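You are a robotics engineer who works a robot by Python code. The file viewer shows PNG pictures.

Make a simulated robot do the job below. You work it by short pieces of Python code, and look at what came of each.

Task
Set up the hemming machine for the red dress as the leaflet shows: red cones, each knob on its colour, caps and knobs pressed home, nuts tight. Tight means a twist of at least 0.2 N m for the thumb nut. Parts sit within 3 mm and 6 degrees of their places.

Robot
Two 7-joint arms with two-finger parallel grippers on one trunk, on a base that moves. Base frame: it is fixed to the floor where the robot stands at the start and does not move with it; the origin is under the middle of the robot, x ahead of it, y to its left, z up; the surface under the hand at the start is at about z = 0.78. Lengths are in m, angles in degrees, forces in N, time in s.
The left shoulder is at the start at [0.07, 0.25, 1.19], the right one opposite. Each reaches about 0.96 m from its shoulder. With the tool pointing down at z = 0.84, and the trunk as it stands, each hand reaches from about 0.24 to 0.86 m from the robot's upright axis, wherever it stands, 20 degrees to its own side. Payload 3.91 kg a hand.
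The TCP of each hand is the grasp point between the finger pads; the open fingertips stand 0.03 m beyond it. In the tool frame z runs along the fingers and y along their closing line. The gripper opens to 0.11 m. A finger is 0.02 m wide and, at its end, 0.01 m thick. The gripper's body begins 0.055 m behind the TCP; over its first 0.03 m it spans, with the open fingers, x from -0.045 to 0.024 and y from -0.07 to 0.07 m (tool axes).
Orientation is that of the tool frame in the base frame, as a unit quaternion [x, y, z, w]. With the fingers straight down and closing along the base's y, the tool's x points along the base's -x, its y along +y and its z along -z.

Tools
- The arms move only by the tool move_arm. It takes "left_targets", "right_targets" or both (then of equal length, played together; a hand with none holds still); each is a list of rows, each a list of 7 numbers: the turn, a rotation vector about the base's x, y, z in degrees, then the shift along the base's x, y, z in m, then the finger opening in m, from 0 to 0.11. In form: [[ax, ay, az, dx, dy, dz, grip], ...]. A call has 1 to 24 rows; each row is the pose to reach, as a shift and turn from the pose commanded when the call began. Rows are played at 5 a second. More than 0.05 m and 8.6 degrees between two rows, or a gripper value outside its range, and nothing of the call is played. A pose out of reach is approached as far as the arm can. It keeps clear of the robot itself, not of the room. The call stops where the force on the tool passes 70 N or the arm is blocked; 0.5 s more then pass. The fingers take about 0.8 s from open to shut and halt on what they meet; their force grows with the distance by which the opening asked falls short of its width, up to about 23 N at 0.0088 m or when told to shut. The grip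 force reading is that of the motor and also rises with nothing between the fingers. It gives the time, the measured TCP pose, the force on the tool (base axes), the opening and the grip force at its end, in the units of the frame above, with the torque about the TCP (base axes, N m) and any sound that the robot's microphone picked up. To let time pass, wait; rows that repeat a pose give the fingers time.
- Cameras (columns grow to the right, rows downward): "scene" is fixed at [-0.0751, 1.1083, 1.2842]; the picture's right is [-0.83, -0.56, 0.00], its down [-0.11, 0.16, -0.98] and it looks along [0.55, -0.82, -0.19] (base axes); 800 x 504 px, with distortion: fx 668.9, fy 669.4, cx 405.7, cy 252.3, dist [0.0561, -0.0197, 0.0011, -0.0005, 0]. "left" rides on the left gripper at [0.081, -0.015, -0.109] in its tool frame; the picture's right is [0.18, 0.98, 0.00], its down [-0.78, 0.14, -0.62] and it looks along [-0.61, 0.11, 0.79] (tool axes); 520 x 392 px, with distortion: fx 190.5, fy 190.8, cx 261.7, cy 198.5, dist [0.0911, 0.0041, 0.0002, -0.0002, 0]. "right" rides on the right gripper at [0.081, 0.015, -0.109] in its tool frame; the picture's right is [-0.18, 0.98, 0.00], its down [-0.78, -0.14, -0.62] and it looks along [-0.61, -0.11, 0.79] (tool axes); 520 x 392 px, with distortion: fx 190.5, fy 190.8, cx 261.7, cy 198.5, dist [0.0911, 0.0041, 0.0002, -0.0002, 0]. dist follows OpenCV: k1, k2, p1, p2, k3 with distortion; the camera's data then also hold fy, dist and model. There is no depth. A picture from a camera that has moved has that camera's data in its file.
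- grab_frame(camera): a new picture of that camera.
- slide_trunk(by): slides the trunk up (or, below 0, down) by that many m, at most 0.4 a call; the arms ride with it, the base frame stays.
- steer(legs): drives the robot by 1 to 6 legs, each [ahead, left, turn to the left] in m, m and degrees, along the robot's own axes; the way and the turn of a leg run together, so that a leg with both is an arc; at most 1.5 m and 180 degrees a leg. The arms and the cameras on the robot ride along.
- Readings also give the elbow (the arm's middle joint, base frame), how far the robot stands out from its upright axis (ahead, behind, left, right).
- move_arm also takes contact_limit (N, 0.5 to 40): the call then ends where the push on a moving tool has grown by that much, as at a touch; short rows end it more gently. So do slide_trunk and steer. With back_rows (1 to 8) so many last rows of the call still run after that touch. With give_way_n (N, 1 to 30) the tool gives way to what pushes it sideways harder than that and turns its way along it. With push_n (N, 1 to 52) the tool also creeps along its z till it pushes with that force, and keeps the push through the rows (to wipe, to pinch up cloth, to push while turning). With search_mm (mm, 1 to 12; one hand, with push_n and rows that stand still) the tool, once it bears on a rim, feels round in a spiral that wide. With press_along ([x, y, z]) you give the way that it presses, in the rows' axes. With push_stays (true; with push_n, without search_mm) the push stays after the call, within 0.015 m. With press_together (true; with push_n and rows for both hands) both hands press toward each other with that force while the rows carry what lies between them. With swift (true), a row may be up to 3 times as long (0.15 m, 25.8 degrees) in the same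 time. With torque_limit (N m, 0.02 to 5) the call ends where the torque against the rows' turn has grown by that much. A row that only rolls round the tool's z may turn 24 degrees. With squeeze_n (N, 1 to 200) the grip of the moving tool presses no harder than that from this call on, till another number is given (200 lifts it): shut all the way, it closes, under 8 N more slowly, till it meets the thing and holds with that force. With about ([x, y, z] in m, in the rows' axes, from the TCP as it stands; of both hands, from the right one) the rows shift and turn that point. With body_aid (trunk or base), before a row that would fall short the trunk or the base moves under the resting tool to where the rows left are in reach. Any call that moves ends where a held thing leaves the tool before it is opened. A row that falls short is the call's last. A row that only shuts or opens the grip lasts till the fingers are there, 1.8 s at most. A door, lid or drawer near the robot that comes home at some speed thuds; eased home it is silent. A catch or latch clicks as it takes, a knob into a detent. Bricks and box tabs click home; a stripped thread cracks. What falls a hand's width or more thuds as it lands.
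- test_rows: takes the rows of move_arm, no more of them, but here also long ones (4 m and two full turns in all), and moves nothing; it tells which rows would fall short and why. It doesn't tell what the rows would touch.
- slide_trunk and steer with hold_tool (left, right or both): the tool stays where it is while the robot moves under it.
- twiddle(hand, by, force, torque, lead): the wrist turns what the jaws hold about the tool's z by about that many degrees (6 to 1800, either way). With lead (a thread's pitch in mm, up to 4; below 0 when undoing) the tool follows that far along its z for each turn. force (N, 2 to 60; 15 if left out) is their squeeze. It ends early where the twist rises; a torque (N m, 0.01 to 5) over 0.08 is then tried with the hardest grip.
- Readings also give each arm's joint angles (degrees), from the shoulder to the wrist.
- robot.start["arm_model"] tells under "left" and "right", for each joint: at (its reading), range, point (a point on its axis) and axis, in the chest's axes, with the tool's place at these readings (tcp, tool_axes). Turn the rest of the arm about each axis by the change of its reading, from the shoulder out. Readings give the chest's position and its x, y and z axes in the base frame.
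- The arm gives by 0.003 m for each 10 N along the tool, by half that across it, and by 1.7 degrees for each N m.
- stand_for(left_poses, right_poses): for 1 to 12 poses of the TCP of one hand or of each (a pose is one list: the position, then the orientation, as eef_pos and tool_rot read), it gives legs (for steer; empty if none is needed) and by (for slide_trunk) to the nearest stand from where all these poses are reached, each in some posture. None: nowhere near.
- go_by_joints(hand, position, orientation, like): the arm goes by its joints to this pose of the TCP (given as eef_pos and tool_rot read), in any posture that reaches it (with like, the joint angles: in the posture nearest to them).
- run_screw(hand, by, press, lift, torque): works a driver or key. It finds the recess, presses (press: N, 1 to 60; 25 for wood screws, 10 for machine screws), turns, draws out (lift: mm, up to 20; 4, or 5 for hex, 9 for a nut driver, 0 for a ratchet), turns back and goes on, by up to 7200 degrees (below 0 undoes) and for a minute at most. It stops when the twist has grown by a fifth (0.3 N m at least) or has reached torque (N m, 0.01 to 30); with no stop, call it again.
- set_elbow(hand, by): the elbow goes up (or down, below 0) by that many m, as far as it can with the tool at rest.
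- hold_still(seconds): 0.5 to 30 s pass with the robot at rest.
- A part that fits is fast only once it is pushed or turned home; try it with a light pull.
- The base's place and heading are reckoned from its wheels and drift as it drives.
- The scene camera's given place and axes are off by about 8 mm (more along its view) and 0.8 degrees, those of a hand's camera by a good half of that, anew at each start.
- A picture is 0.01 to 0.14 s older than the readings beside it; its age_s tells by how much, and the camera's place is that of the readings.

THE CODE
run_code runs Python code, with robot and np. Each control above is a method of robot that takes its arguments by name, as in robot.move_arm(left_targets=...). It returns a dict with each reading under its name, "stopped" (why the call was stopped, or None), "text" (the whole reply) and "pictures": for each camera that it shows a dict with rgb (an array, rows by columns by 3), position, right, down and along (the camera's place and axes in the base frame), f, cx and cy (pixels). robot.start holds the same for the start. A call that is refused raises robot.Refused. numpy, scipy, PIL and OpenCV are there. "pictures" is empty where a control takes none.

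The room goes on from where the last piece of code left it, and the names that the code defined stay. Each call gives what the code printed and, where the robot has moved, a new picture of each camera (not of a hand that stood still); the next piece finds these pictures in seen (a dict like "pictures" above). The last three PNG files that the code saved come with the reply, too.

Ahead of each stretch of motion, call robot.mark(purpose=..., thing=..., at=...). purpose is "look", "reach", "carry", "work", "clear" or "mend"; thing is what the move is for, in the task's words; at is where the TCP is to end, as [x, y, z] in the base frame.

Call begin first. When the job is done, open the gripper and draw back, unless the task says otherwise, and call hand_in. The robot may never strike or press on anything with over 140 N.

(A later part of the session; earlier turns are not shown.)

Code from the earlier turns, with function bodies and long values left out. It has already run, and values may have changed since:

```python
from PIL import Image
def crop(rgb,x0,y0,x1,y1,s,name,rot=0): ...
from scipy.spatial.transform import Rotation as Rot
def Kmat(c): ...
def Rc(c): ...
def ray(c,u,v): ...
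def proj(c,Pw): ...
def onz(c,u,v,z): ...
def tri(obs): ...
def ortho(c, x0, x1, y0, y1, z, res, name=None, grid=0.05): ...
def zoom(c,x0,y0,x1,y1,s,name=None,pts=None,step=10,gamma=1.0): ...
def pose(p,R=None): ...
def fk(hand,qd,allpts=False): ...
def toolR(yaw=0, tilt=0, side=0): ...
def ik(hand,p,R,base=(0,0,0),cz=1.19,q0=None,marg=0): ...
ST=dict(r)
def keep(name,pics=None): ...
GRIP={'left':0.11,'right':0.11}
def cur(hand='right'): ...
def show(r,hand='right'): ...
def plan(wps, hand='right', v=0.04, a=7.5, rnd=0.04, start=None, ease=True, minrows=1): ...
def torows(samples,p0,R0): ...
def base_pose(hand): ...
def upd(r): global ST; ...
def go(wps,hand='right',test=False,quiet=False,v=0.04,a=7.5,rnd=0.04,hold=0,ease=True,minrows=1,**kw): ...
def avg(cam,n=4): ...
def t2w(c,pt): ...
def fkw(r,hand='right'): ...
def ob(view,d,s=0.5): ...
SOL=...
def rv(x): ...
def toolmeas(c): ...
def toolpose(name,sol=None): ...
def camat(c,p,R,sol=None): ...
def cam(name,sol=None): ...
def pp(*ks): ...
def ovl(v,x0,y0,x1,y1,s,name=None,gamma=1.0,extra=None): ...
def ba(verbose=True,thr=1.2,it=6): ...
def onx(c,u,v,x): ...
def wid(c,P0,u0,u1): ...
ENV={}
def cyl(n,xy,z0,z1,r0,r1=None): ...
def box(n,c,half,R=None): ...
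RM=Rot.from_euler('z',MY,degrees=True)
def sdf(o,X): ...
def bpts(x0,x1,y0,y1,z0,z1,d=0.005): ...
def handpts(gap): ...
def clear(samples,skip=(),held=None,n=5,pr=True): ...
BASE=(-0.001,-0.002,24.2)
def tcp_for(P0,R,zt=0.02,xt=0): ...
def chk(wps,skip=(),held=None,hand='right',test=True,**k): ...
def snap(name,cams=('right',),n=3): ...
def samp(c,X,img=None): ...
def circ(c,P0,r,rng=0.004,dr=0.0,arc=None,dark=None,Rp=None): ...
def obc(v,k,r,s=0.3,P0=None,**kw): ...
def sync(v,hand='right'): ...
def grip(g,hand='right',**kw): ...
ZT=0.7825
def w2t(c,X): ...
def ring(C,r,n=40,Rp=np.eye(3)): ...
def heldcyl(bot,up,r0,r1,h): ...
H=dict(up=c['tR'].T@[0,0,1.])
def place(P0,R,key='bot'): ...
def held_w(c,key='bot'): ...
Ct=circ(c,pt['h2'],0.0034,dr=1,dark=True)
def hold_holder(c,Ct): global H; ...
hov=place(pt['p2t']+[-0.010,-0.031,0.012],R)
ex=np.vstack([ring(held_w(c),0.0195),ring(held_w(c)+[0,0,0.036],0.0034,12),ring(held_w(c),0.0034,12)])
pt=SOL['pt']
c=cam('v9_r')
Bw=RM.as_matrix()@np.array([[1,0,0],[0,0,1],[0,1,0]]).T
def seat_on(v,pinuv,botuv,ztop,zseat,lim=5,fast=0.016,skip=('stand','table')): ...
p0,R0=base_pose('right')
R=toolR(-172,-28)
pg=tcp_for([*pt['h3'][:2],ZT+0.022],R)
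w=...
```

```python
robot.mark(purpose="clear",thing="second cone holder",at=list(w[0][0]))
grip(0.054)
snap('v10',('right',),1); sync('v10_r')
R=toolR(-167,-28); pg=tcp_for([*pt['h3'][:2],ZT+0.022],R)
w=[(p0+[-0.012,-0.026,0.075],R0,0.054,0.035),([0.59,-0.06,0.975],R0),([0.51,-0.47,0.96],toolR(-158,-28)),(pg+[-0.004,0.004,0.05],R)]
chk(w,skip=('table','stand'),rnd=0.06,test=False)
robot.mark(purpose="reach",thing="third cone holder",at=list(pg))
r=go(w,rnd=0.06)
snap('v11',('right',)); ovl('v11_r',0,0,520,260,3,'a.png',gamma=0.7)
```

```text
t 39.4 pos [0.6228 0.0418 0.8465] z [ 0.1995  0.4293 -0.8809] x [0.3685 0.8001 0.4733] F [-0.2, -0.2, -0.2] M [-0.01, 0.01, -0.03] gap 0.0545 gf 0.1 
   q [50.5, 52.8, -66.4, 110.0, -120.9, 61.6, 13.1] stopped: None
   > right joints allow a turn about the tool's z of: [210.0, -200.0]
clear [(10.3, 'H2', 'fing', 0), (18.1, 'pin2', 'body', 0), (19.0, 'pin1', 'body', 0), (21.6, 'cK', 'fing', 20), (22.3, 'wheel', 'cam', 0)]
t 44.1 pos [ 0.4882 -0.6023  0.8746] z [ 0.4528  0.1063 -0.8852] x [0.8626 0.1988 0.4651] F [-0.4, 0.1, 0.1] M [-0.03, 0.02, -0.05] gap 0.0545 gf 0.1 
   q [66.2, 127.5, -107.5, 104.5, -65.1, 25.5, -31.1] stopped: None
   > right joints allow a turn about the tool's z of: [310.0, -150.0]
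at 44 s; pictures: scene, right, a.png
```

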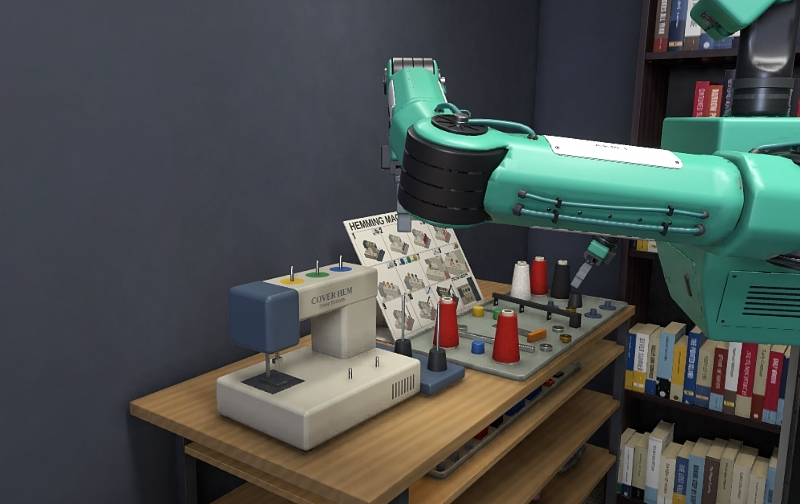

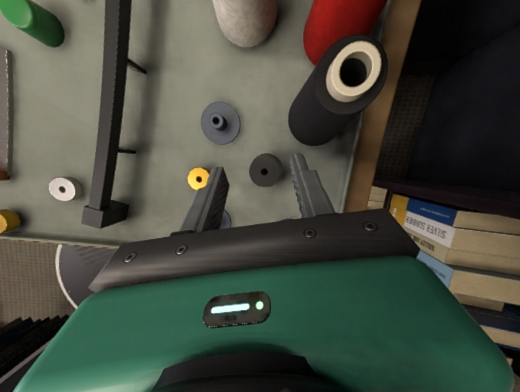

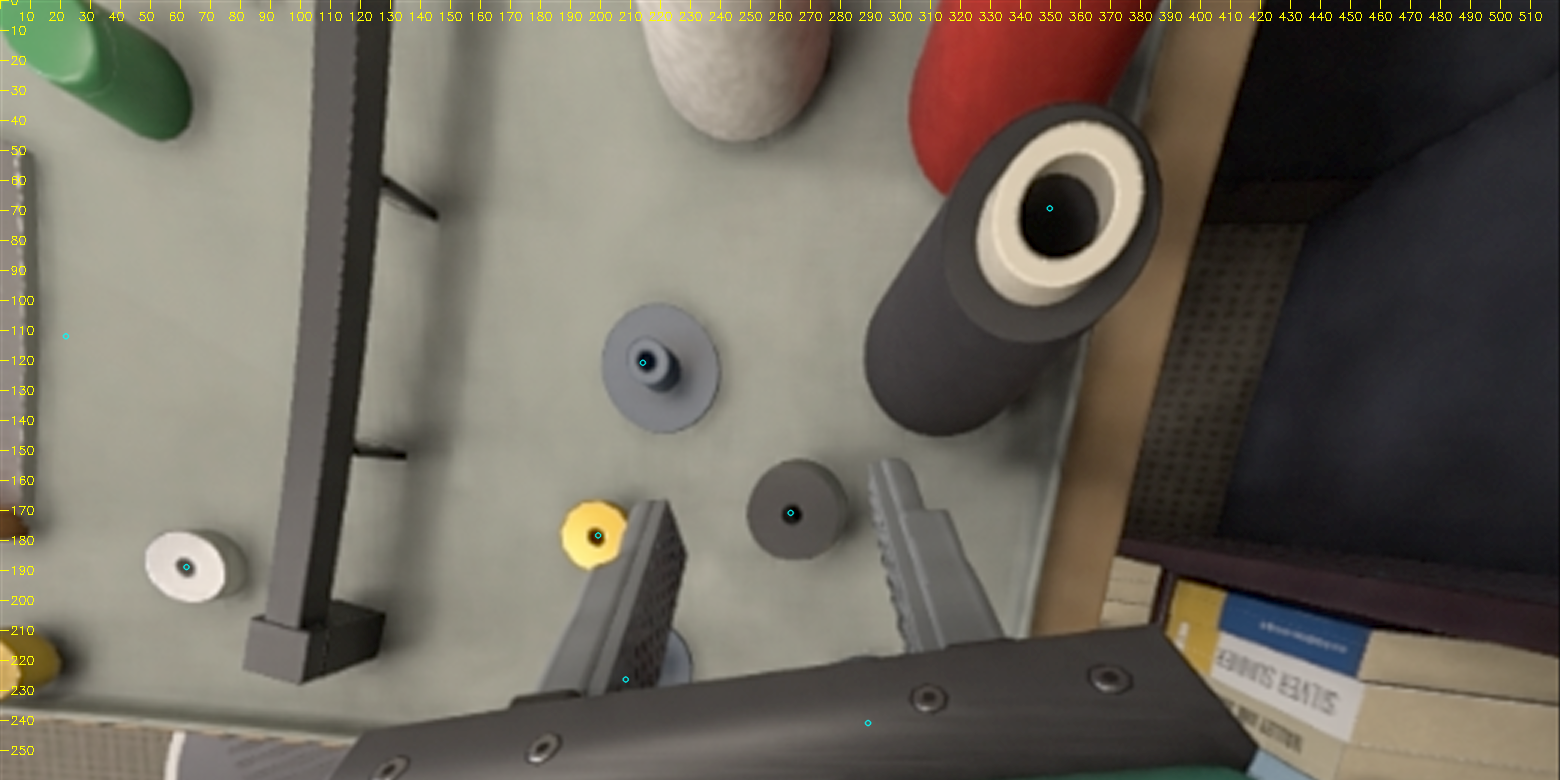

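```python
obc('v11_r','h3',0.0034,dark=True); obc('v11_r','cap1',0.003,dark=True,dr=1); obc('v11_r','nut2',0.003,dark=True,dr=1); obc('v11_r','d3',0.0138); obc('v11_r','cK',0.012,dr=1,dark=False,s=0.5)
ba(False); pt=SOL['pt']; pp('h3','cap1','cK','nut2')
print(circ('v11_r',[*pt['cap1'][:2],ZT+0.003],0.022,dr=1),circ('v11_r',pt['cap1'],0.008,dr=1,rng=0.002),circ('v11_r',pt['cK'],0.0075,dr=1,dark=True,rng=0.002))
sync('v11_r'); pg=tcp_for([*pt['h3'][:2],ZT+0.022],R)
r=go([(pg+[0,0,0.025],R,0.052),(pg,R,0.052)],v=0.022,quiet=True)
r=grip(0.02)
snap('v12',('right',)); c=cam('v12_r')
Ct=circ(c,pt['h3'],0.0034,dr=1,dark=True); print(Ct); hold_holder(c,Ct[0]); ENV.pop('h3'); sync('v12_r')
p0,R0=base_pose('right'); R=toolR(-115,-28)
hov=place(pt['p3t']+[-0.012,-0.031,0.012],R)
w=[(p0+[-0.004,0.004,0.07],R0,None,0.03),([0.53,-0.47,hov[2]],toolR(-155,-28)),([0.665,-0.10,hov[2]+0.005],R),(hov,R)]
chk(w,skip=('table',),held=H['pts'],rnd=0.06)
```

```text
v11_r h3 [ 0.4993 -0.6027  0.8181] r 3.4 sc 5.8 [263.8 171.4]
v11_r cap1 [ 0.5468 -0.5476  0.7997] r 3.5 sc 8.4 [215.5 120.3]
v11_r nut2 [ 0.4845 -0.5279  0.7965] r 3.3 sc 10.5 [198.5 178.9]
v11_r d3 [ 0.4591 -0.3693  0.7907] r 13.8 sc 12.7 [ 61.8 189. ]
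v11_r cK [ 0.5572 -0.6509  0.8903] r 11.9 sc 9.6 [354.7  69.4]
h3 [ 0.4995 -0.6025  0.8182] [0.7 0.7 1.1]
cap1 [ 0.5469 -0.5474  0.7993] [0.7 0.7 1.2]
cK [ 0.5575 -0.6505  0.8901] [0.8 0.9 1. ]
nut2 [ 0.4847 -0.528   0.7968] [0.6 0.7 1. ]
(array([ 0.5474, -0.5473,  0.7855]), np.float64(0.021655236883496416), np.float64(5.725466973983335)) (array([ 0.5477, -0.5474,  0.7993]), np.float64(0.00757624006833468), np.float64(5.865986264007676)) (array([ 0.5575, -0.6507,  0.8901]), np.float64(0.00769098423403451), np.float64(10.556866444217455))
t 45.8 pos [ 0.4898 -0.6049  0.8195] z [ 0.4552  0.1022 -0.8845] x [0.8621 0.1978 0.4665] F [0.3, 0.4, -0.7] M [-0.02, 0.01, 0.02] gap 0.0356 gf 23.7 
   q [69.8, 122.7, -116.0, 101.0, -65.8, 19.7, -32.0] stopped: None
   > right joints allow a turn about the tool's z of: [320.0, -140.0]
(array([ 0.4994, -0.6022,  0.8182]), np.float64(0.003396232890516254), np.float64(5.957721653706092))
[-0.0088 -0.0001  0.0378] [ 0.4668  0.004  -0.8844]
clear [(17.5, 'pin3', 'held', 20), (26.1, 'cK', 'fing', 0), (32.5, 'cap1', 'held', 0), (40.9, 'nut2', 'held', 0), (43.2, 'cap3', 'held', 0)]
21 rows; every row is in reach
at 46 s; pictures: scene, right
```

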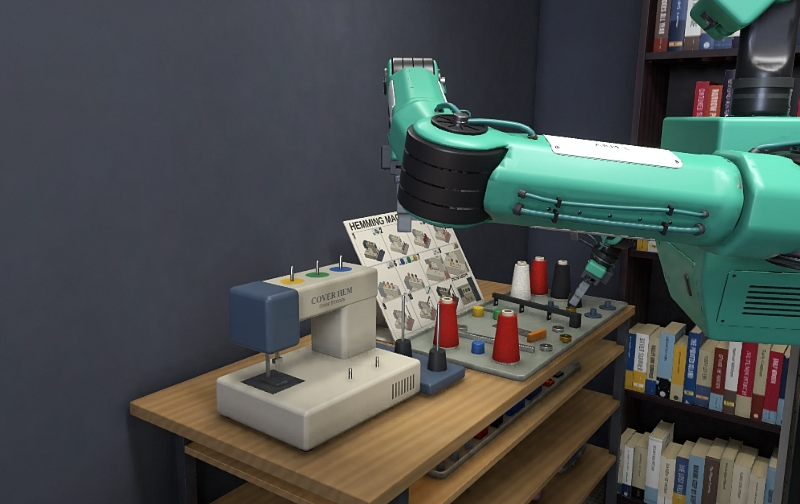

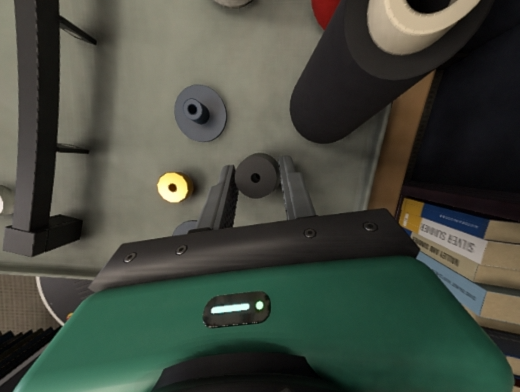

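```python
def level(R):
    u=R.apply(H['up']); ax=np.cross(u,[0,0,1.]); return Rot.from_rotvec(ax)*R
R=level(toolR(-115,-28)); hov=place(pt['p3t']+[-0.012,-0.031,0.012],R)
w=[(p0+[-0.004,0.004,0.07],R0,None,0.03),([0.53,-0.47,hov[2]],toolR(-155,-28)),([0.665,-0.10,hov[2]+0.005],R),(hov,R)]
robot.mark(purpose="carry",thing="third cone holder onto the rear spool pin",at=list(place(pt['p3b'],R)))
r=go(w,rnd=0.06)
snap('v13',('right',)); c=cam('v13_r')
ex=np.vstack([ring(held_w(c),0.0195),ring(held_w(c)+[0,0,0.036],0.0034,12),ring(held_w(c),0.0034,12)])
ovl('v13_r',220,110,310,210,11,'b.png',gamma=0.8,extra=ex); ovl('v13_r',60,0,420,240,4,'c.png',gamma=0.8)
```

```text
t 50.5 pos [0.6972 0.0028 0.9844] z [ 0.2036  0.4283 -0.8804] x [0.373  0.7975 0.4742] F [0.3, -0.9, -0.4] M [0.02, 0.02, -0.01] gap 0.0346 gf 23.0 
   q [61.7, 56.0, -57.0, 104.9, -104.6, 73.7, 2.5] stopped: None
   > right joints allow a turn about the tool's z of: [170.0, -170.0]
at 50 s; pictures: scene, right, b.png, c.png
```

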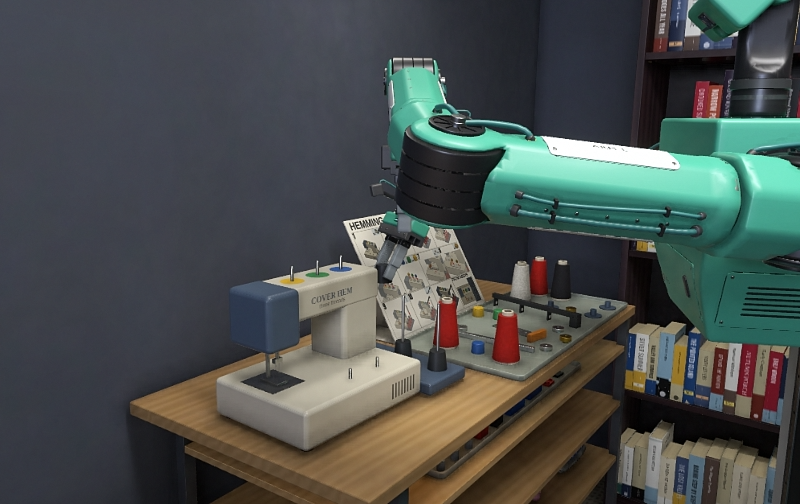

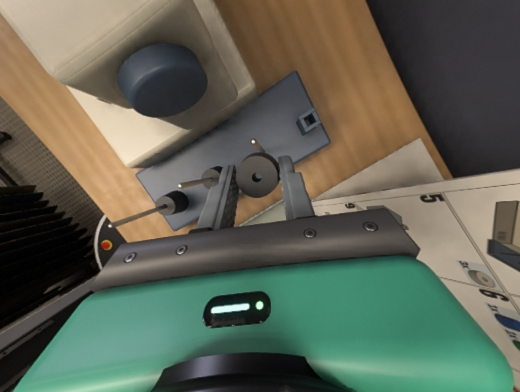

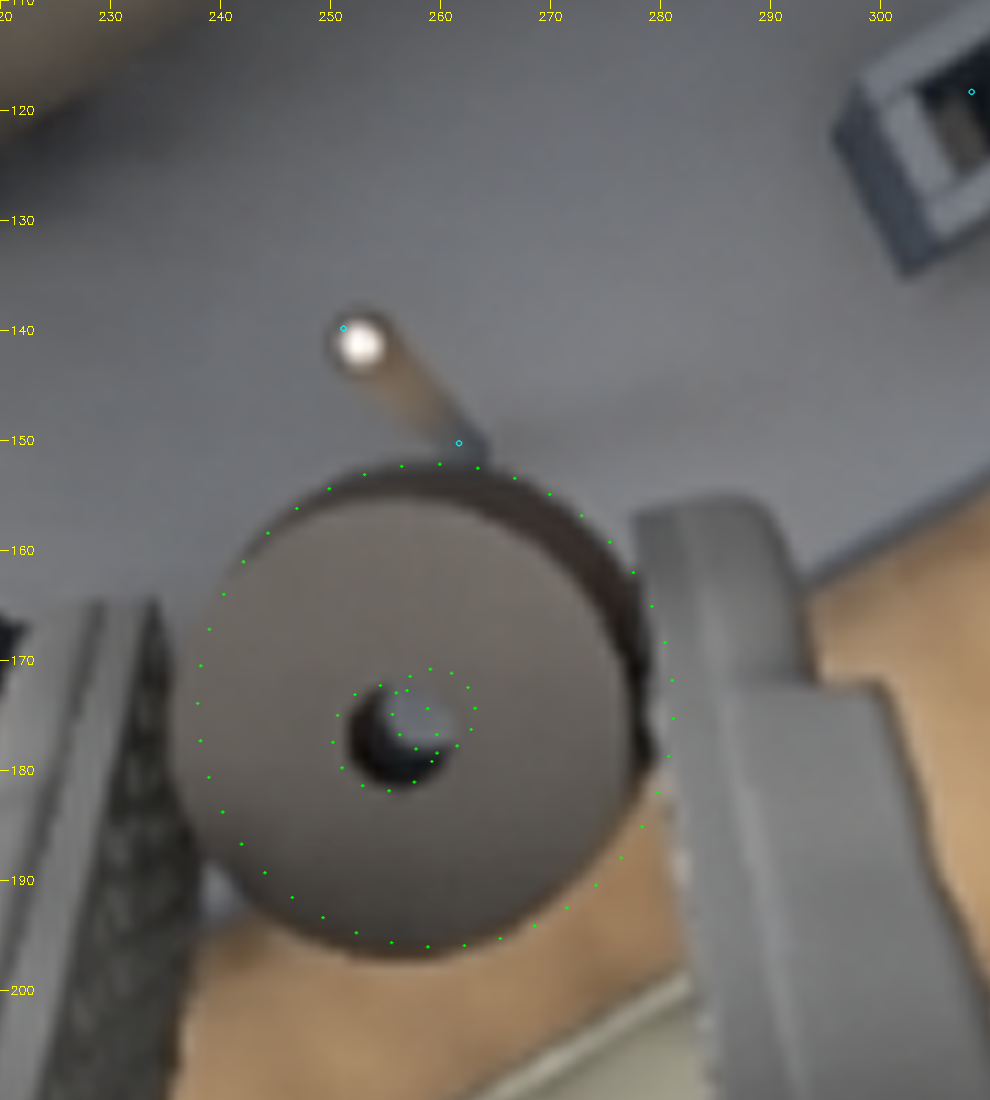

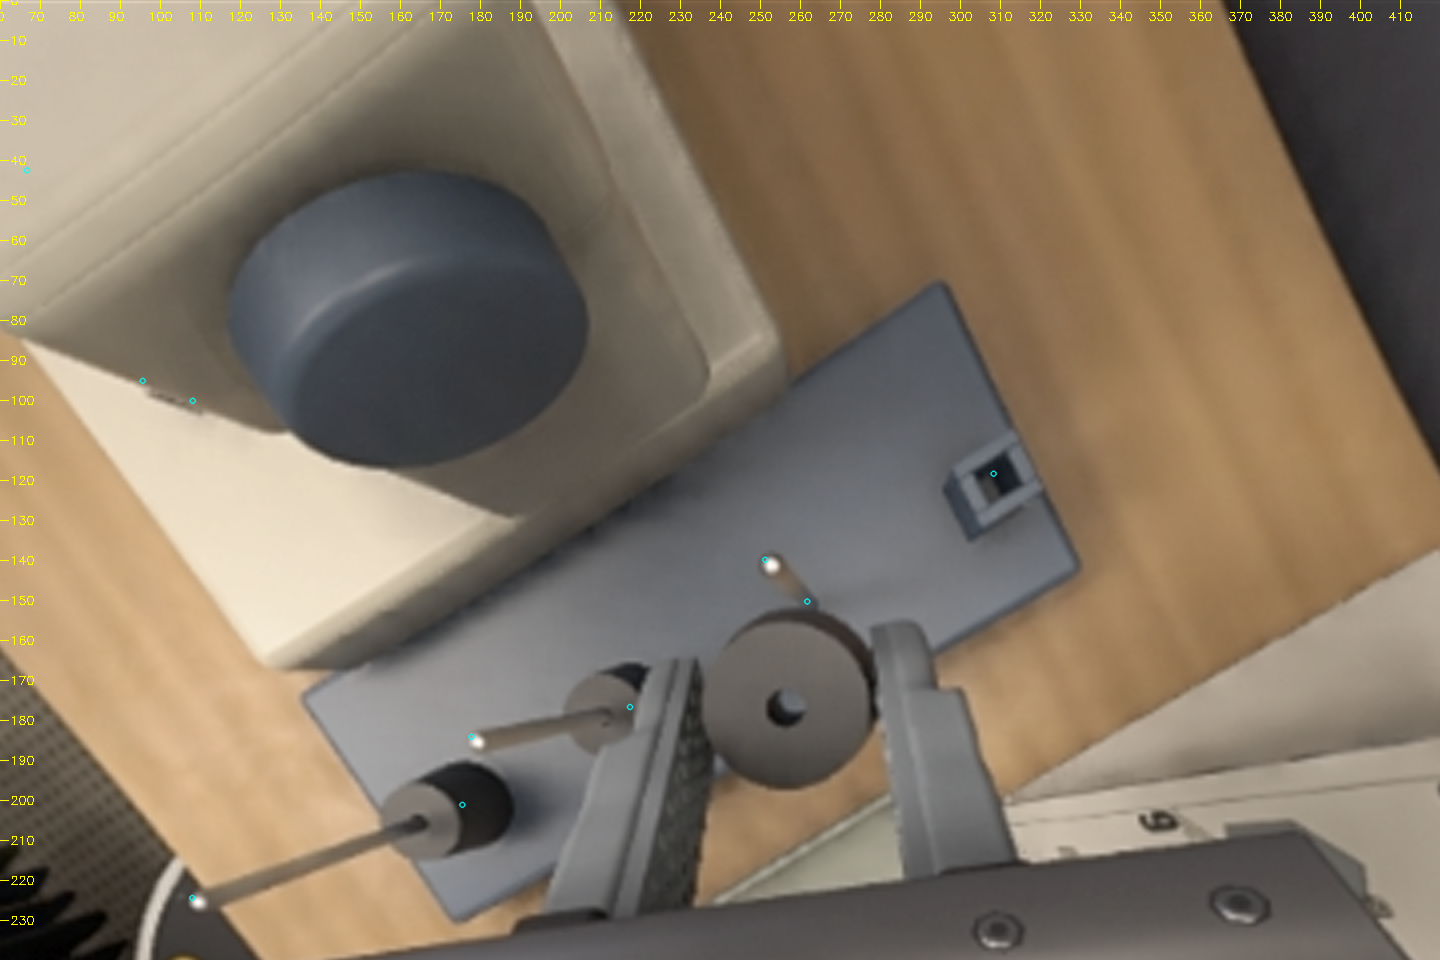

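```python
ob('v13_r',dict(p3t=(252.8,141.1,0.25),p2t=(179.3,185.3,0.3),p1t=(109.4,225.2),sock=(308.9,119.6)))
ba(False); pt=SOL['pt']
for v in('v5_r','v9_r','v13_r'):
    c=cam(v); hb=held_w(c)
    a=circ(c,hb+[0,0,0.036],0.0034,rng=0.002,dark=True); a2=circ(c,hb+[0,0,0.036],0.015,rng=0.002,dr=1)
    b=circ(c,hb,0.0034,rng=0.002,dark=False); b2=circ(c,hb,0.0195,rng=0.002,arc=(-15,100))
    print(v,'top',a[0],a2[:2],'bot',b[0],b2[0],'lean mm',(a[0]-b[0])[:2]*1000,(a2[0]-b2[0])[:2]*1000)
ovl('v13_r',230,145,290,205,16,'b.png',gamma=0.7,extra=np.vstack([ring(a[0],0.0034,16),ring(b[0],0.0034,16),ring(*a2[:2]),ring(*b2[:2])]))
```

```text
v5_r top [0.5373 0.0225 0.9847] (array([0.5375, 0.0226, 0.9847]), np.float64(0.01484795791327305)) bot [0.5367 0.0228 0.9487] [0.5364 0.0226 0.9487] lean mm [ 0.6584 -0.2894] [ 1.0663 -0.022 ]
v9_r top [0.6187 0.0198 0.9855] (array([0.6189, 0.0198, 0.9855]), np.float64(0.014796085946569176)) bot [0.6178 0.0198 0.9495] [0.6177 0.0197 0.9495] lean mm [ 0.9098 -0.0642] [1.1469 0.1021]
v13_r top [0.7016 0.013  0.9835] (array([0.7018, 0.013 , 0.9835]), np.float64(0.014868010381873808)) bot [0.7003 0.014  0.9475] [0.7005 0.014  0.9475] lean mm [ 1.2744 -0.9932] [ 1.2485 -1.0295]
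at 50 s; pictures: b.png
```

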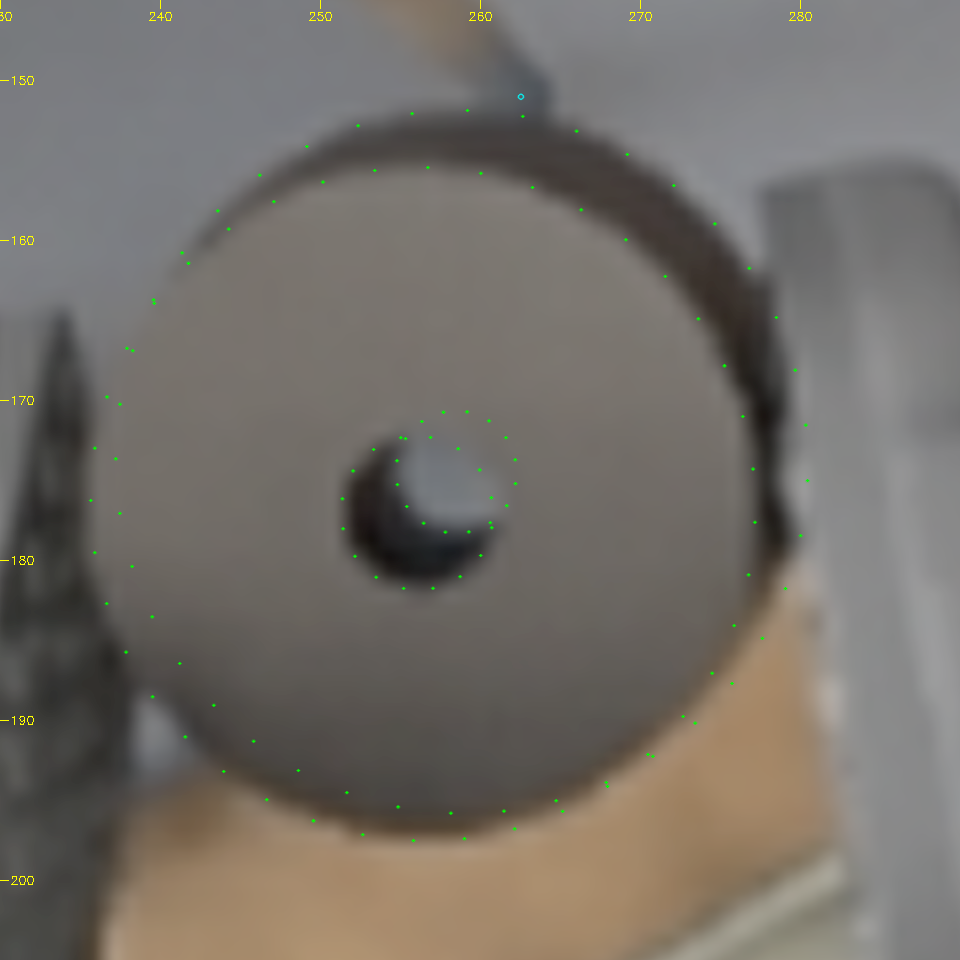

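```python
c=cam('v13_r'); H['bot']=w2t(c,(b[0]+b2[0])/2+[0.0002,0,0]); u=np.array([0.0009,-0.0009,0.036]); H['up']=c['tR'].T@(u/np.linalg.norm(u))
def seat_on(v,pinuv,botuv,ztop,zseat,lim=5,fast=0.016,skip=('stand','table'),gap=0.05):
    c=cam(v); hb=held_w(c)
    if botuv is not None: hb=(hb+onz(c,*botuv,hb[2]))/2; H['bot']=(hb-c['tp'])@c['tR']
    pin=onz(c,*pinuv,ztop); print('pin',pin,'held',hb)
    sync(v); p0,R=base_pose('right'); R=level(R); tgt=place(pin+[0,0,0.005],R); seat=place([*pin[:2],zseat],R)
    o=clear([(seat+[0,0,z],R,gap) for z in np.arange(0,0.13,0.02)],skip=skip); assert o[0][0]>3
    go([(tgt+[0,0,0.004],R),(tgt,R)],v=0.015,rnd=0.005,quiet=True)
    r=go([(tgt+[0,0,-0.016],R)],v=0.004,ease=False,contact_limit=4)
    if r['stopped']: return r
    r=go([(seat+[0,0,0.008],R)],v=fast)
    if r['stopped'] or np.linalg.norm(r['right_ft_force'])>8: return r
    r=go([(seat+[0,0,-0.004],R)],v=0.003,ease=False,contact_limit=lim); print('seat',seat); return r
r=seat_on('v13_r',(252.8,141.1),None,pt['p3t'][2],pt['p3b'][2])
```

```text
pin [0.712  0.0426 0.9339] held [0.7006 0.014  0.9475]
clear [(13.0, 'pin3', 'body', 0), (14.8, 'wheel', 'cam', 0), (16.0, 'pin2', 'body', 0), (23.8, 'H2', 'fing', 0), (25.4, 'sock', 'fing', 0)]
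t 53.0 pos [0.7068 0.0344 0.9593] z [ 0.2287  0.4025 -0.8864] x [0.3622 0.81   0.4613] F [1.0, -1.5, 0.3] M [-0.02, -0.04, 0.0] gap 0.0346 gf 23.1 
   q [61.7, 51.1, -59.4, 101.7, -109.8, 73.3, 3.4] stopped: None
   > right joints allow a turn about the tool's z of: [210.0, -170.0]
t 54.9 pos [0.7051 0.0323 0.8526] z [ 0.2287  0.4054 -0.8851] x [0.3592 0.8099 0.4637] F [2.2, -0.3, -0.1] M [0.01, -0.01, 0.02] gap 0.0345 gf 22.8 
   q [52.9, 49.6, -62.5, 97.1, -116.2, 62.9, 1.2] stopped: None
   > right joints allow a turn about the tool's z of: [210.0, -180.0]
t 56.5 pos [0.7062 0.0335 0.8445] z [ 0.2276  0.4041 -0.886 ] x [0.3623 0.8094 0.4622] F [1.8, -1.9, 0.3] M [-0.01, 0.0, 0.01] gap 0.0345 gf 22.9 
   q [52.5, 49.3, -62.6, 96.7, -116.6, 62.5, 1.1] stopped: stopped in row 5 (right hand): the force on the tool changed by as much as was asked; the commanded pose now lies on the row's line, as far along as the tool got
   > right joints allow a turn about the tool's z of: [210.0, -180.0]
   > stopped in row 5 (right hand): the force on the tool changed by as much as was asked; the commanded pose now lies on the row's line, as far along as the tool got
seat [0.7071 0.0338 0.8441]
at 56 s; pictures: scene, right
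```

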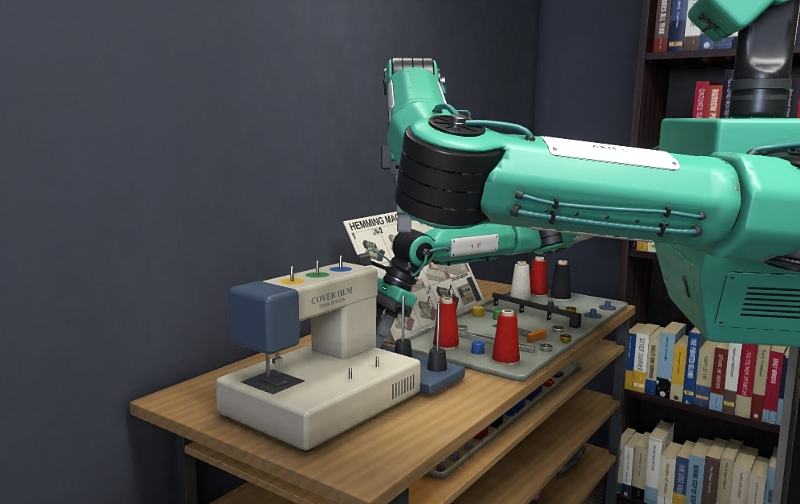

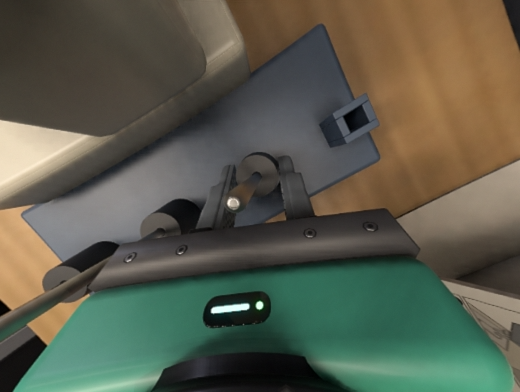

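```python
cyl('H3',pt['p3b'],0.8065,0.8425,0.0195,0.015)
c12=cam('v12_r'); c11=cam('v11_r')
print('cC base',circ(c11,[0.629,-0.659,ZT+0.003],0.028,arc=(80,170),rng=0.005),'cW base',circ(c11,[0.645,-0.571,ZT+0.003],0.028,arc=(100,260),rng=0.005),'cK base',circ(c11,[*pt['cK'][:2],ZT+0.003],0.028,arc=(90,260),dr=1))
Sc=cam('v0_s'); print('cC',onz(Sc,539.1,257.1,pt['cK'][2]),'cW',onz(Sc,521.4,261.7,pt['cK'][2])); pp('cA','cB')
for n in('cA','cB','cK'): cyl(n,pt[n],ZT,0.8905,0.029,0.0185)
GH=0.078
for n,yws in(('cB',(-95,-105,-115)),('cA',(-95,-105,-115)),('cC',(-125,-135,-145,-155))):
    for yw in yws:
        R=toolR(yw,-25); p=tcp_for([*ENV[n][1],ZT+GH],R); qq,e=ik('right',p,R,BASE,marg=1,q0=ST['right_joint angles'])
        print(n,yw,np.round(qq),round(e,1),clear([(p+[0,0,z],R,0.062) for z in(0,.02,.04,.06,.08)],skip=('table',),n=4,pr=False))
for i in'123':
    for yw in(-95,-105,-115):
        R=toolR(yw,-25); p=tcp_for([*pt['p%sb'%i][:2],0.8065+GH],R); q2,e2_=ik('right',p+[0,0,0.15],R,BASE,marg=1,q0=ST['right_joint angles'])
        print('pin',i,yw,np.round(q2),round(e2_,1),clear([(p+[0,0,z],R,0.062) for z in(0,.03,.06,.09,.14)],skip=('stand','table'),n=4,pr=False))
```

```text
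cC base (array([ 0.6293, -0.6567,  0.7855]), 0.028, np.float64(7.604564709167123)) cW base (array([ 0.6459, -0.5726,  0.7855]), 0.028, np.float64(6.612095420089569)) cK base (array([ 0.5584, -0.6511,  0.7855]), np.float64(0.029120129062849772), np.float64(7.666138813671081))
cC [ 0.629  -0.66    0.8901] cW [ 0.6449 -0.5721  0.8901]
cA [ 0.4774 -0.1146  0.8902] [0.5 0.6 0.9]
cB [ 0.6246 -0.1224  0.8903] [0.7 0.6 0.9]
cB -95 [ 46.  75. -61. 111. -92.  59. -31.] 0.0 [(8.5, 'cB', 'fing', 0), (43.4, 'kB', 'fing', 0), (79.8, 'cA', 'fing', 0), (82.8, 'mast', 'fing', 0)]
cB -105 [ 46.  76. -62. 114. -98.  56. -17.] 0.0 [(8.5, 'cB', 'fing', 0), (44.4, 'kB', 'fing', 0), (77.6, 'cA', 'fing', 0), (77.7, 'mast', 'fing', 0)]
cB -115 [  43.   76.  -60.  116. -105.   55.   -3.] 0.0 [(8.5, 'cB', 'fing', 0), (46.6, 'kB', 'fing', 0), (66.6, 'cA', 'body', 0), (73.2, 'mast', 'fing', 0)]
cA -95 [  43.   85.  -70.  135. -108.   50.  -10.] 0.0 [(8.5, 'cA', 'fing', 0), (43.8, 'kB', 'fing', 0), (80.3, 'cB', 'fing', 0), (86.8, 'mast', 'fing', 0)]
cA -105 [  42.   85.  -70.  137. -116.   50.    5.] 0.0 [(8.5, 'cA', 'fing', 0), (44.5, 'kB', 'fing', 0), (80.6, 'cB', 'fing', 0), (81.5, 'mast', 'fing', 0)]
cA -115 [  41.   84.  -70.  140. -124.   52.   21.] 0.0 [(8.5, 'cA', 'fing', 0), (46.5, 'kB', 'fing', 0), (76.8, 'mast', 'fing', 0), (82.7, 'cB', 'fing', 0)]
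cC -125 [  75.  102. -107.   60.  -43.   62.  -90.] 0.0 [(2.0, 'cK', 'fing', 0), (8.8, 'cC', 'fing', 0), (47.4, 'cW', 'fing', 0), (102.3, 'cap1', 'fing', 0)]
cC -135 [  74.  104. -106.   65.  -44.   56.  -79.] 0.0 [(3.5, 'cK', 'fing', 0), (8.8, 'cC', 'fing', 0), (40.4, 'cW', 'fing', 0), (100.2, 'cap1', 'fing', 0)]
cC -145 [  74.  106. -106.   69.  -48.   50.  -67.] 0.0 [(8.8, 'cC', 'fing', 0), (9.1, 'cK', 'fing', 0), (34.3, 'cW', 'fing', 0), (98.9, 'cap1', 'fing', 0)]
cC -155 [  73.  108. -105.   73.  -53.   45.  -53.] 0.0 [(8.8, 'cC', 'fing', 0), (16.0, 'cK', 'fing', 0), (29.4, 'cW', 'fing', 0), (99.0, 'cap1', 'fing', 0)]
pin 1 -95 [ 67.  52. -57. 123. -96.  84.   5.] 0.0 [(27.0, 'pin1', 'fing', 0), (33.1, 'H1', 'fing', 0), (36.2, 'pin2', 'fing', 0), (41.0, 'H2', 'fing', 0)]
pin 1 -105 [  68.   52.  -58.  125. -101.   85.   17.] 0.0 [(27.2, 'pin1', 'fing', 0), (33.1, 'H1', 'fing', 0), (36.4, 'pin2', 'fing', 0), (43.0, 'H2', 'fing', 0)]
pin 1 -115 [  68.   51.  -58.  127. -105.   88.   29.] 0.0 [(27.4, 'pin1', 'fing', 0), (33.1, 'H1', 'fing', 0), (39.4, 'pin2', 'fing', 0), (45.3, 'H2', 'fing', 0)]
pin 2 -95 [ 68.  51. -56. 109. -94.  85.  -8.] 0.0 [(26.8, 'pin2', 'fing', 0), (33.1, 'H2', 'fing', 0), (34.0, 'pin1', 'fing', 0), (36.8, 'pin3', 'fing', 0)]
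pin 2 -105 [ 68.  52. -57. 112. -99.  84.   4.] 0.0 [(27.0, 'pin2', 'fing', 0), (32.8, 'pin1', 'fing', 0), (33.1, 'H2', 'fing', 0), (36.9, 'pin3', 'fing', 0)]
pin 2 -115 [  68.   51.  -57.  114. -103.   85.   16.] 0.0 [(27.2, 'pin2', 'fing', 0), (27.4, 'pin1', 'body', 0), (33.1, 'H2', 'fing', 0), (38.3, 'wheel', 'cam', 0)]
pin 3 -95 [ 70.  48. -55.  93. -94.  86. -20.] 0.0 [(26.2, 'pin3', 'fing', 0), (33.2, 'H3', 'fing', 0), (33.7, 'pin2', 'fing', 0), (37.5, 'wheel', 'cam', 0)]
pin 3 -105 [ 70.  48. -56.  96. -98.  85.  -8.] 0.0 [(26.4, 'pin3', 'fing', 0), (32.6, 'pin2', 'fing', 0), (32.8, 'wheel', 'fing', 2), (33.2, 'H3', 'fing', 0)]
pin 3 -115 [  70.   49.  -57.   99. -102.   84.    3.] 0.0 [(26.5, 'wheel', 'fing', 2), (26.6, 'pin3', 'fing', 0), (27.3, 'pin2', 'body', 0), (33.2, 'H3', 'fing', 0)]
at 56 s; pictures: none, as the robot has not moved
```

```python
cyl('cC',[0.6295,-0.659],ZT,0.8905,0.029,0.0185); cyl('cW',[0.6455,-0.5725],ZT,0.8905,0.029,0.0185)
p0,R0=base_pose('right')
robot.mark(purpose="clear",thing="third cone holder",at=list(p0+[-0.012,-0.026,0.075]))
grip(0.054); snap('v14',('right',),1); sync('v14_r')
R=toolR(-105,-25); pg=tcp_for([*pt['cB'][:2],ZT+GH],R)
w=[(p0+[-0.012,-0.026,0.075],R0,0.054,0.035),([0.665,-0.05,0.96],R,0.06),(pg+[0,0,0.07],R,0.064),(pg,R,0.062,0.022)]
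o=clear(plan(w,start=(*base_pose('right'),0.054),rnd=0.04),skip=('table','stand')); assert o[0][0]>5
robot.mark(purpose="reach",thing="first red cone",at=list(pg))
r=go(w,rnd=0.04,quiet=True)
r=grip(0.025)
snap('v15',('right','scene')); c=cam('v15_r')
Ct=circ(c,pt['cB'],0.012,dr=1,dark=False); Cb=circ(c,pt['cB'],0.0076,dr=1,dark=True); print(Ct,Cb,w2t(c,Ct[0]))
```

```text
t 57.2 pos [0.7051 0.0349 0.8455] z [ 0.225   0.4047 -0.8863] x [0.363  0.8093 0.4617] F [0.8, 1.1, -0.4] M [0.03, 0.0, 0.01] gap 0.0544 gf 0.1 
   q [52.4, 49.2, -62.6, 96.7, -116.5, 62.4, 1.2] stopped: None
   > right joints allow a turn about the tool's z of: [210.0, -180.0]
clear [(8.5, 'cB', 'fing', 10), (9.5, 'H3', 'fing', 0), (14.4, 'pin2', 'body', 0), (19.0, 'pin3', 'body', 0), (19.0, 'wheel', 'cam', 0)]
t 60.5 pos [ 0.6225 -0.1317  0.8795] z [ 0.1082  0.4077 -0.9067] x [0.2359 0.8754 0.4218] F [0.6, -0.2, 1.1] M [0.0, 0.01, 0.01] gap 0.0434 gf 22.8 
   q [43.5, 76.7, -58.2, 114.4, -97.3, 57.5, -17.6] stopped: None
   > right joints allow a turn about the tool's z of: [190.0, -150.0]
(array([ 0.6244, -0.1235,  0.8903]), np.float64(0.011801488993086431), np.float64(8.959702753793596)) (array([ 0.6244, -0.1235,  0.8903]), np.float64(0.007608302180396221), np.float64(10.24745987986308)) [ 0.0127 -0.0005 -0.0064]
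at 61 s; pictures: scene, right
```

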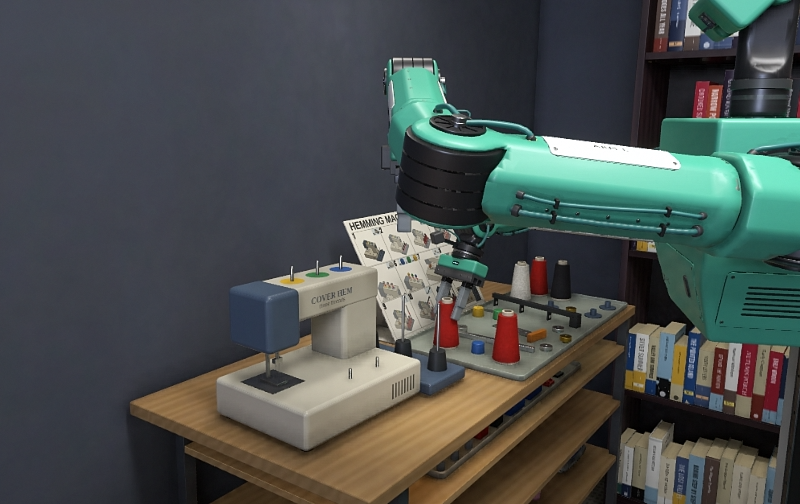

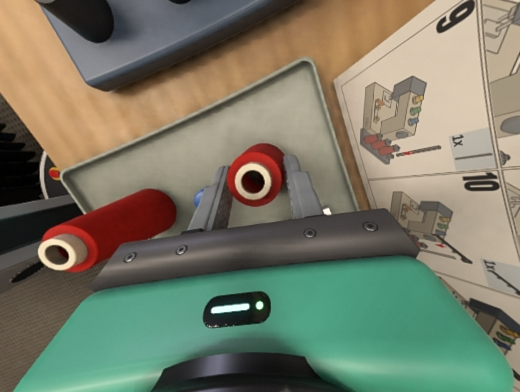

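```python
CH=0.108
def hold_cone(c,Ct):
    global H
    H=dict(up=c['tR'].T@[0,0,1.]); H['top']=(Ct-c['tp'])@c['tR']; H['bot']=H['top']-H['up']*CH; H['pts']=heldcyl(H['bot'],H['up'],0.029,0.0185,CH); print(H['bot'],H['up'])
hold_cone(c,Ct[0]); ENV.pop('cB'); sync('v15_r')
def cone_lean(v,name='a.png'):
    c=cam(v); top=held_w(c,'top'); hb=held_w(c)
    a=circ(c,top,0.0076,rng=0.004,dark=True); 
    ex=np.vstack([ring(a[0],0.0076,16),ring(a[0],0.012,20),ring(a[0]-[0,0,0.009],0.0195,24),ring(hb+[0,0,0.003],0.029,40)])
    print('top moved in hand',((a[0]-c['tp'])@c['tR']-H['top'])*1000)
    return ovl(v,215,125,305,220,8,name,gamma=0.7,extra=ex)
im0=cone_lean('v15_r',None)
p0,R=base_pose('right'); R=level(R); hov=place(pt['p3t']+[0,0,0.014],R)
w=[(p0+[0,0,0.10],R,None,0.035),([0.66,-0.06,hov[2]+0.008],R),(hov,R)]
o=clear(plan(w,start=(p0,R,0.043),rnd=0.06),skip=('table',),held=H['pts']); assert o[0][0]>8
robot.mark(purpose="carry",thing="first red cone onto the rear spool pin",at=list(place(pt['p3b'],R)))
r=go(w,rnd=0.06)
snap('v16',('right','scene','left')); im1=cone_lean('v16_r',None); Image.fromarray(np.hstack([im0,im1])).save('a.png')
c=cam('v16_r'); ex=np.vstack([ring(held_w(c)+[0,0,0.003],0.029),ring(held_w(c,'top'),0.012,12)])
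a=ovl('v16_s',350,220,430,320,8,None,gamma=0.7,extra=ex); b=ovl('v16_l',20,110,140,210,8,None,gamma=0.7,extra=ex); Image.fromarray(np.hstack([a,b])).save('b.png')
```

```text
[-0.0328 -0.0004  0.0916] [ 0.421  -0.0013 -0.9071]
top moved in hand [-0.0104 -0.0101 -0.0048]
clear [(19.3, 'pin3', 'held', 8), (23.8, 'wheel', 'held', 9), (30.2, 'kB', 'held', 0), (39.9, 'mast', 'held', 0), (40.2, 'arm', 'held', 9)]
t 63.0 pos [0.7086 0.0374 1.0449] z [ 0.1061  0.4069 -0.9073] x [0.2337 0.8767 0.4205] F [-0.2, 0.2, -1.1] M [-0.03, 0.04, -0.02] gap 0.0434 gf 23.1 
   q [70.9, 48.9, -56.8, 96.7, -97.4, 84.8, -8.1] stopped: None
   > right joints allow a turn about the tool's z of: [180.0, -160.0]
top moved in hand [0.0374 0.0539 0.0173]
at 63 s; pictures: scene, right, a.png, b.png
```

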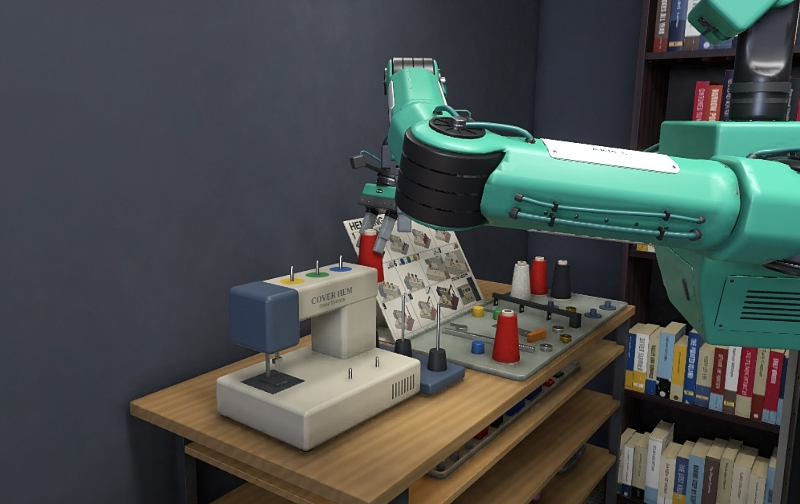

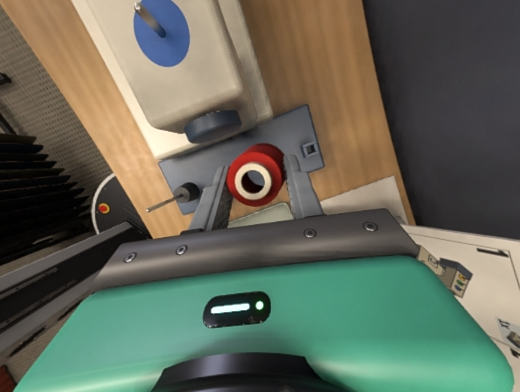

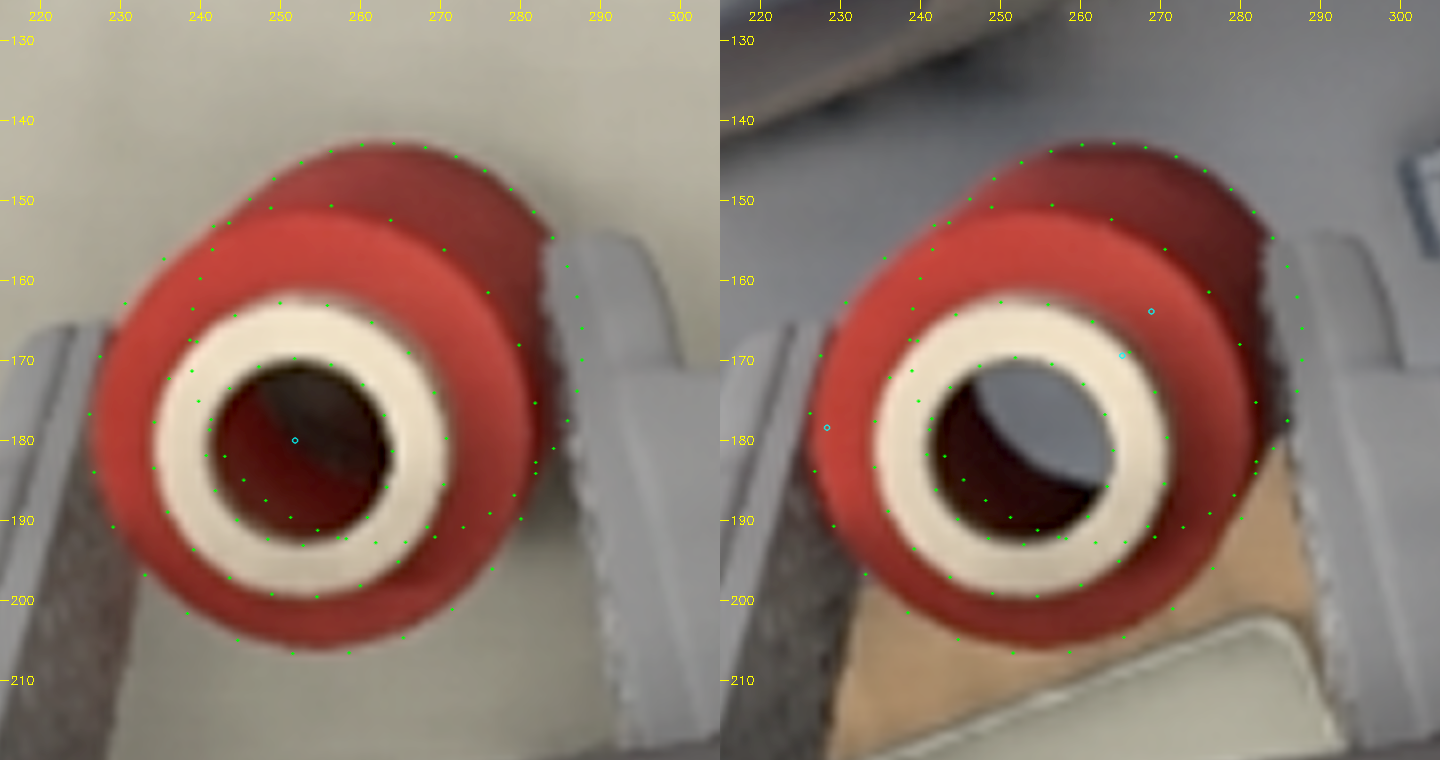

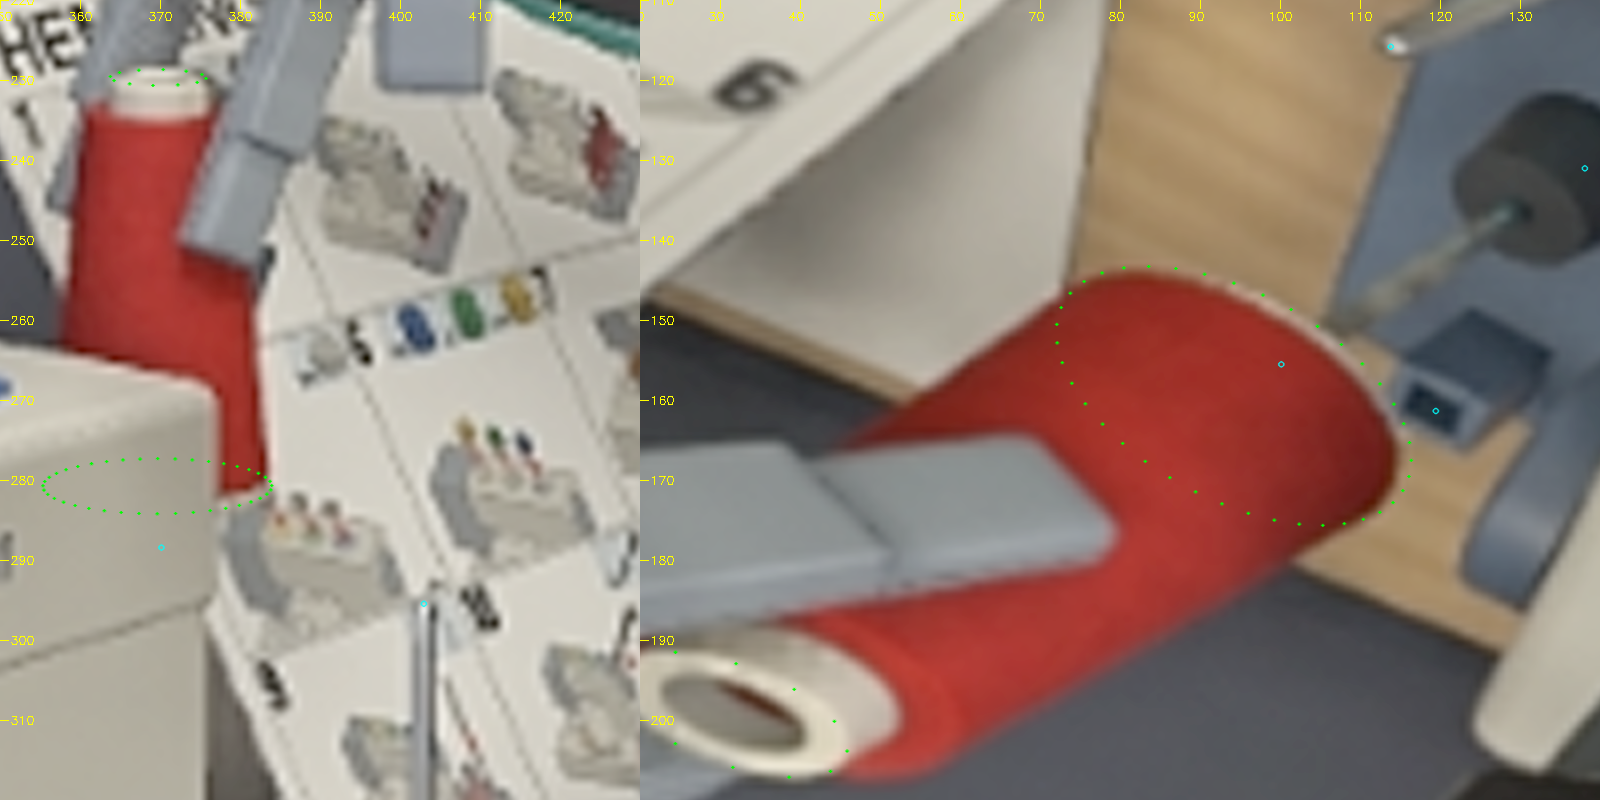

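```python
ovl('v16_r',110,0,330,230,5,'a.png',gamma=0.8)
def cone_down(v,i):
    sync(v); p0,R=base_pose('right'); R=level(R); seat=place(pt['p%sb'%i],R)
    r=go([([*seat[:2],p0[2]-0.02],R),(seat+[0,0,0.012],R)],v=0.018,rnd=0.01)
    if r['stopped'] or np.linalg.norm(r['right_ft_force'])>8: return r
    r=go([(seat+[0,0,-0.004],R)],v=0.003,ease=False,contact_limit=6); print('seat',seat); return r
r=cone_down('v16_r',3)
snap('v17',('right','left')); ovl('v17_r',200,120,310,230,8,'b.png',gamma=0.8)
```

```text
t 65.1 pos [0.7124 0.0328 0.9149] z [ 0.1049  0.4083 -0.9068] x [0.2339 0.8761 0.4216] F [-0.3, -0.4, -0.9] M [-0.02, 0.03, 0.01] gap 0.0434 gf 23.2 
   q [59.7, 49.3, -60.1, 95.0, -103.8, 72.8, -11.9] stopped: None
   > right joints allow a turn about the tool's z of: [190.0, -160.0]
t 67.1 pos [0.7101 0.0321 0.9022] z [ 0.1092  0.409  -0.906 ] x [0.2329 0.8756 0.4233] F [0.7, 0.3, 1.4] M [-0.01, -0.04, 0.03] gap 0.0433 gf 23.1 
   q [58.6, 49.4, -60.4, 94.9, -104.4, 71.5, -12.2] stopped: stopped in row 6 (right hand): the force on the tool changed by as much as was asked; the commanded pose now lies on the row's line, as far along as the tool got
   > right joints allow a turn about the tool's z of: [190.0, -160.0]
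   > stopped in row 6 (right hand): the force on the tool changed by as much as was asked; the commanded pose now lies on the row's line, as far along as the tool got
seat [0.7102 0.034  0.9034]
at 67 s; pictures: scene, right, a.png, b.png
```

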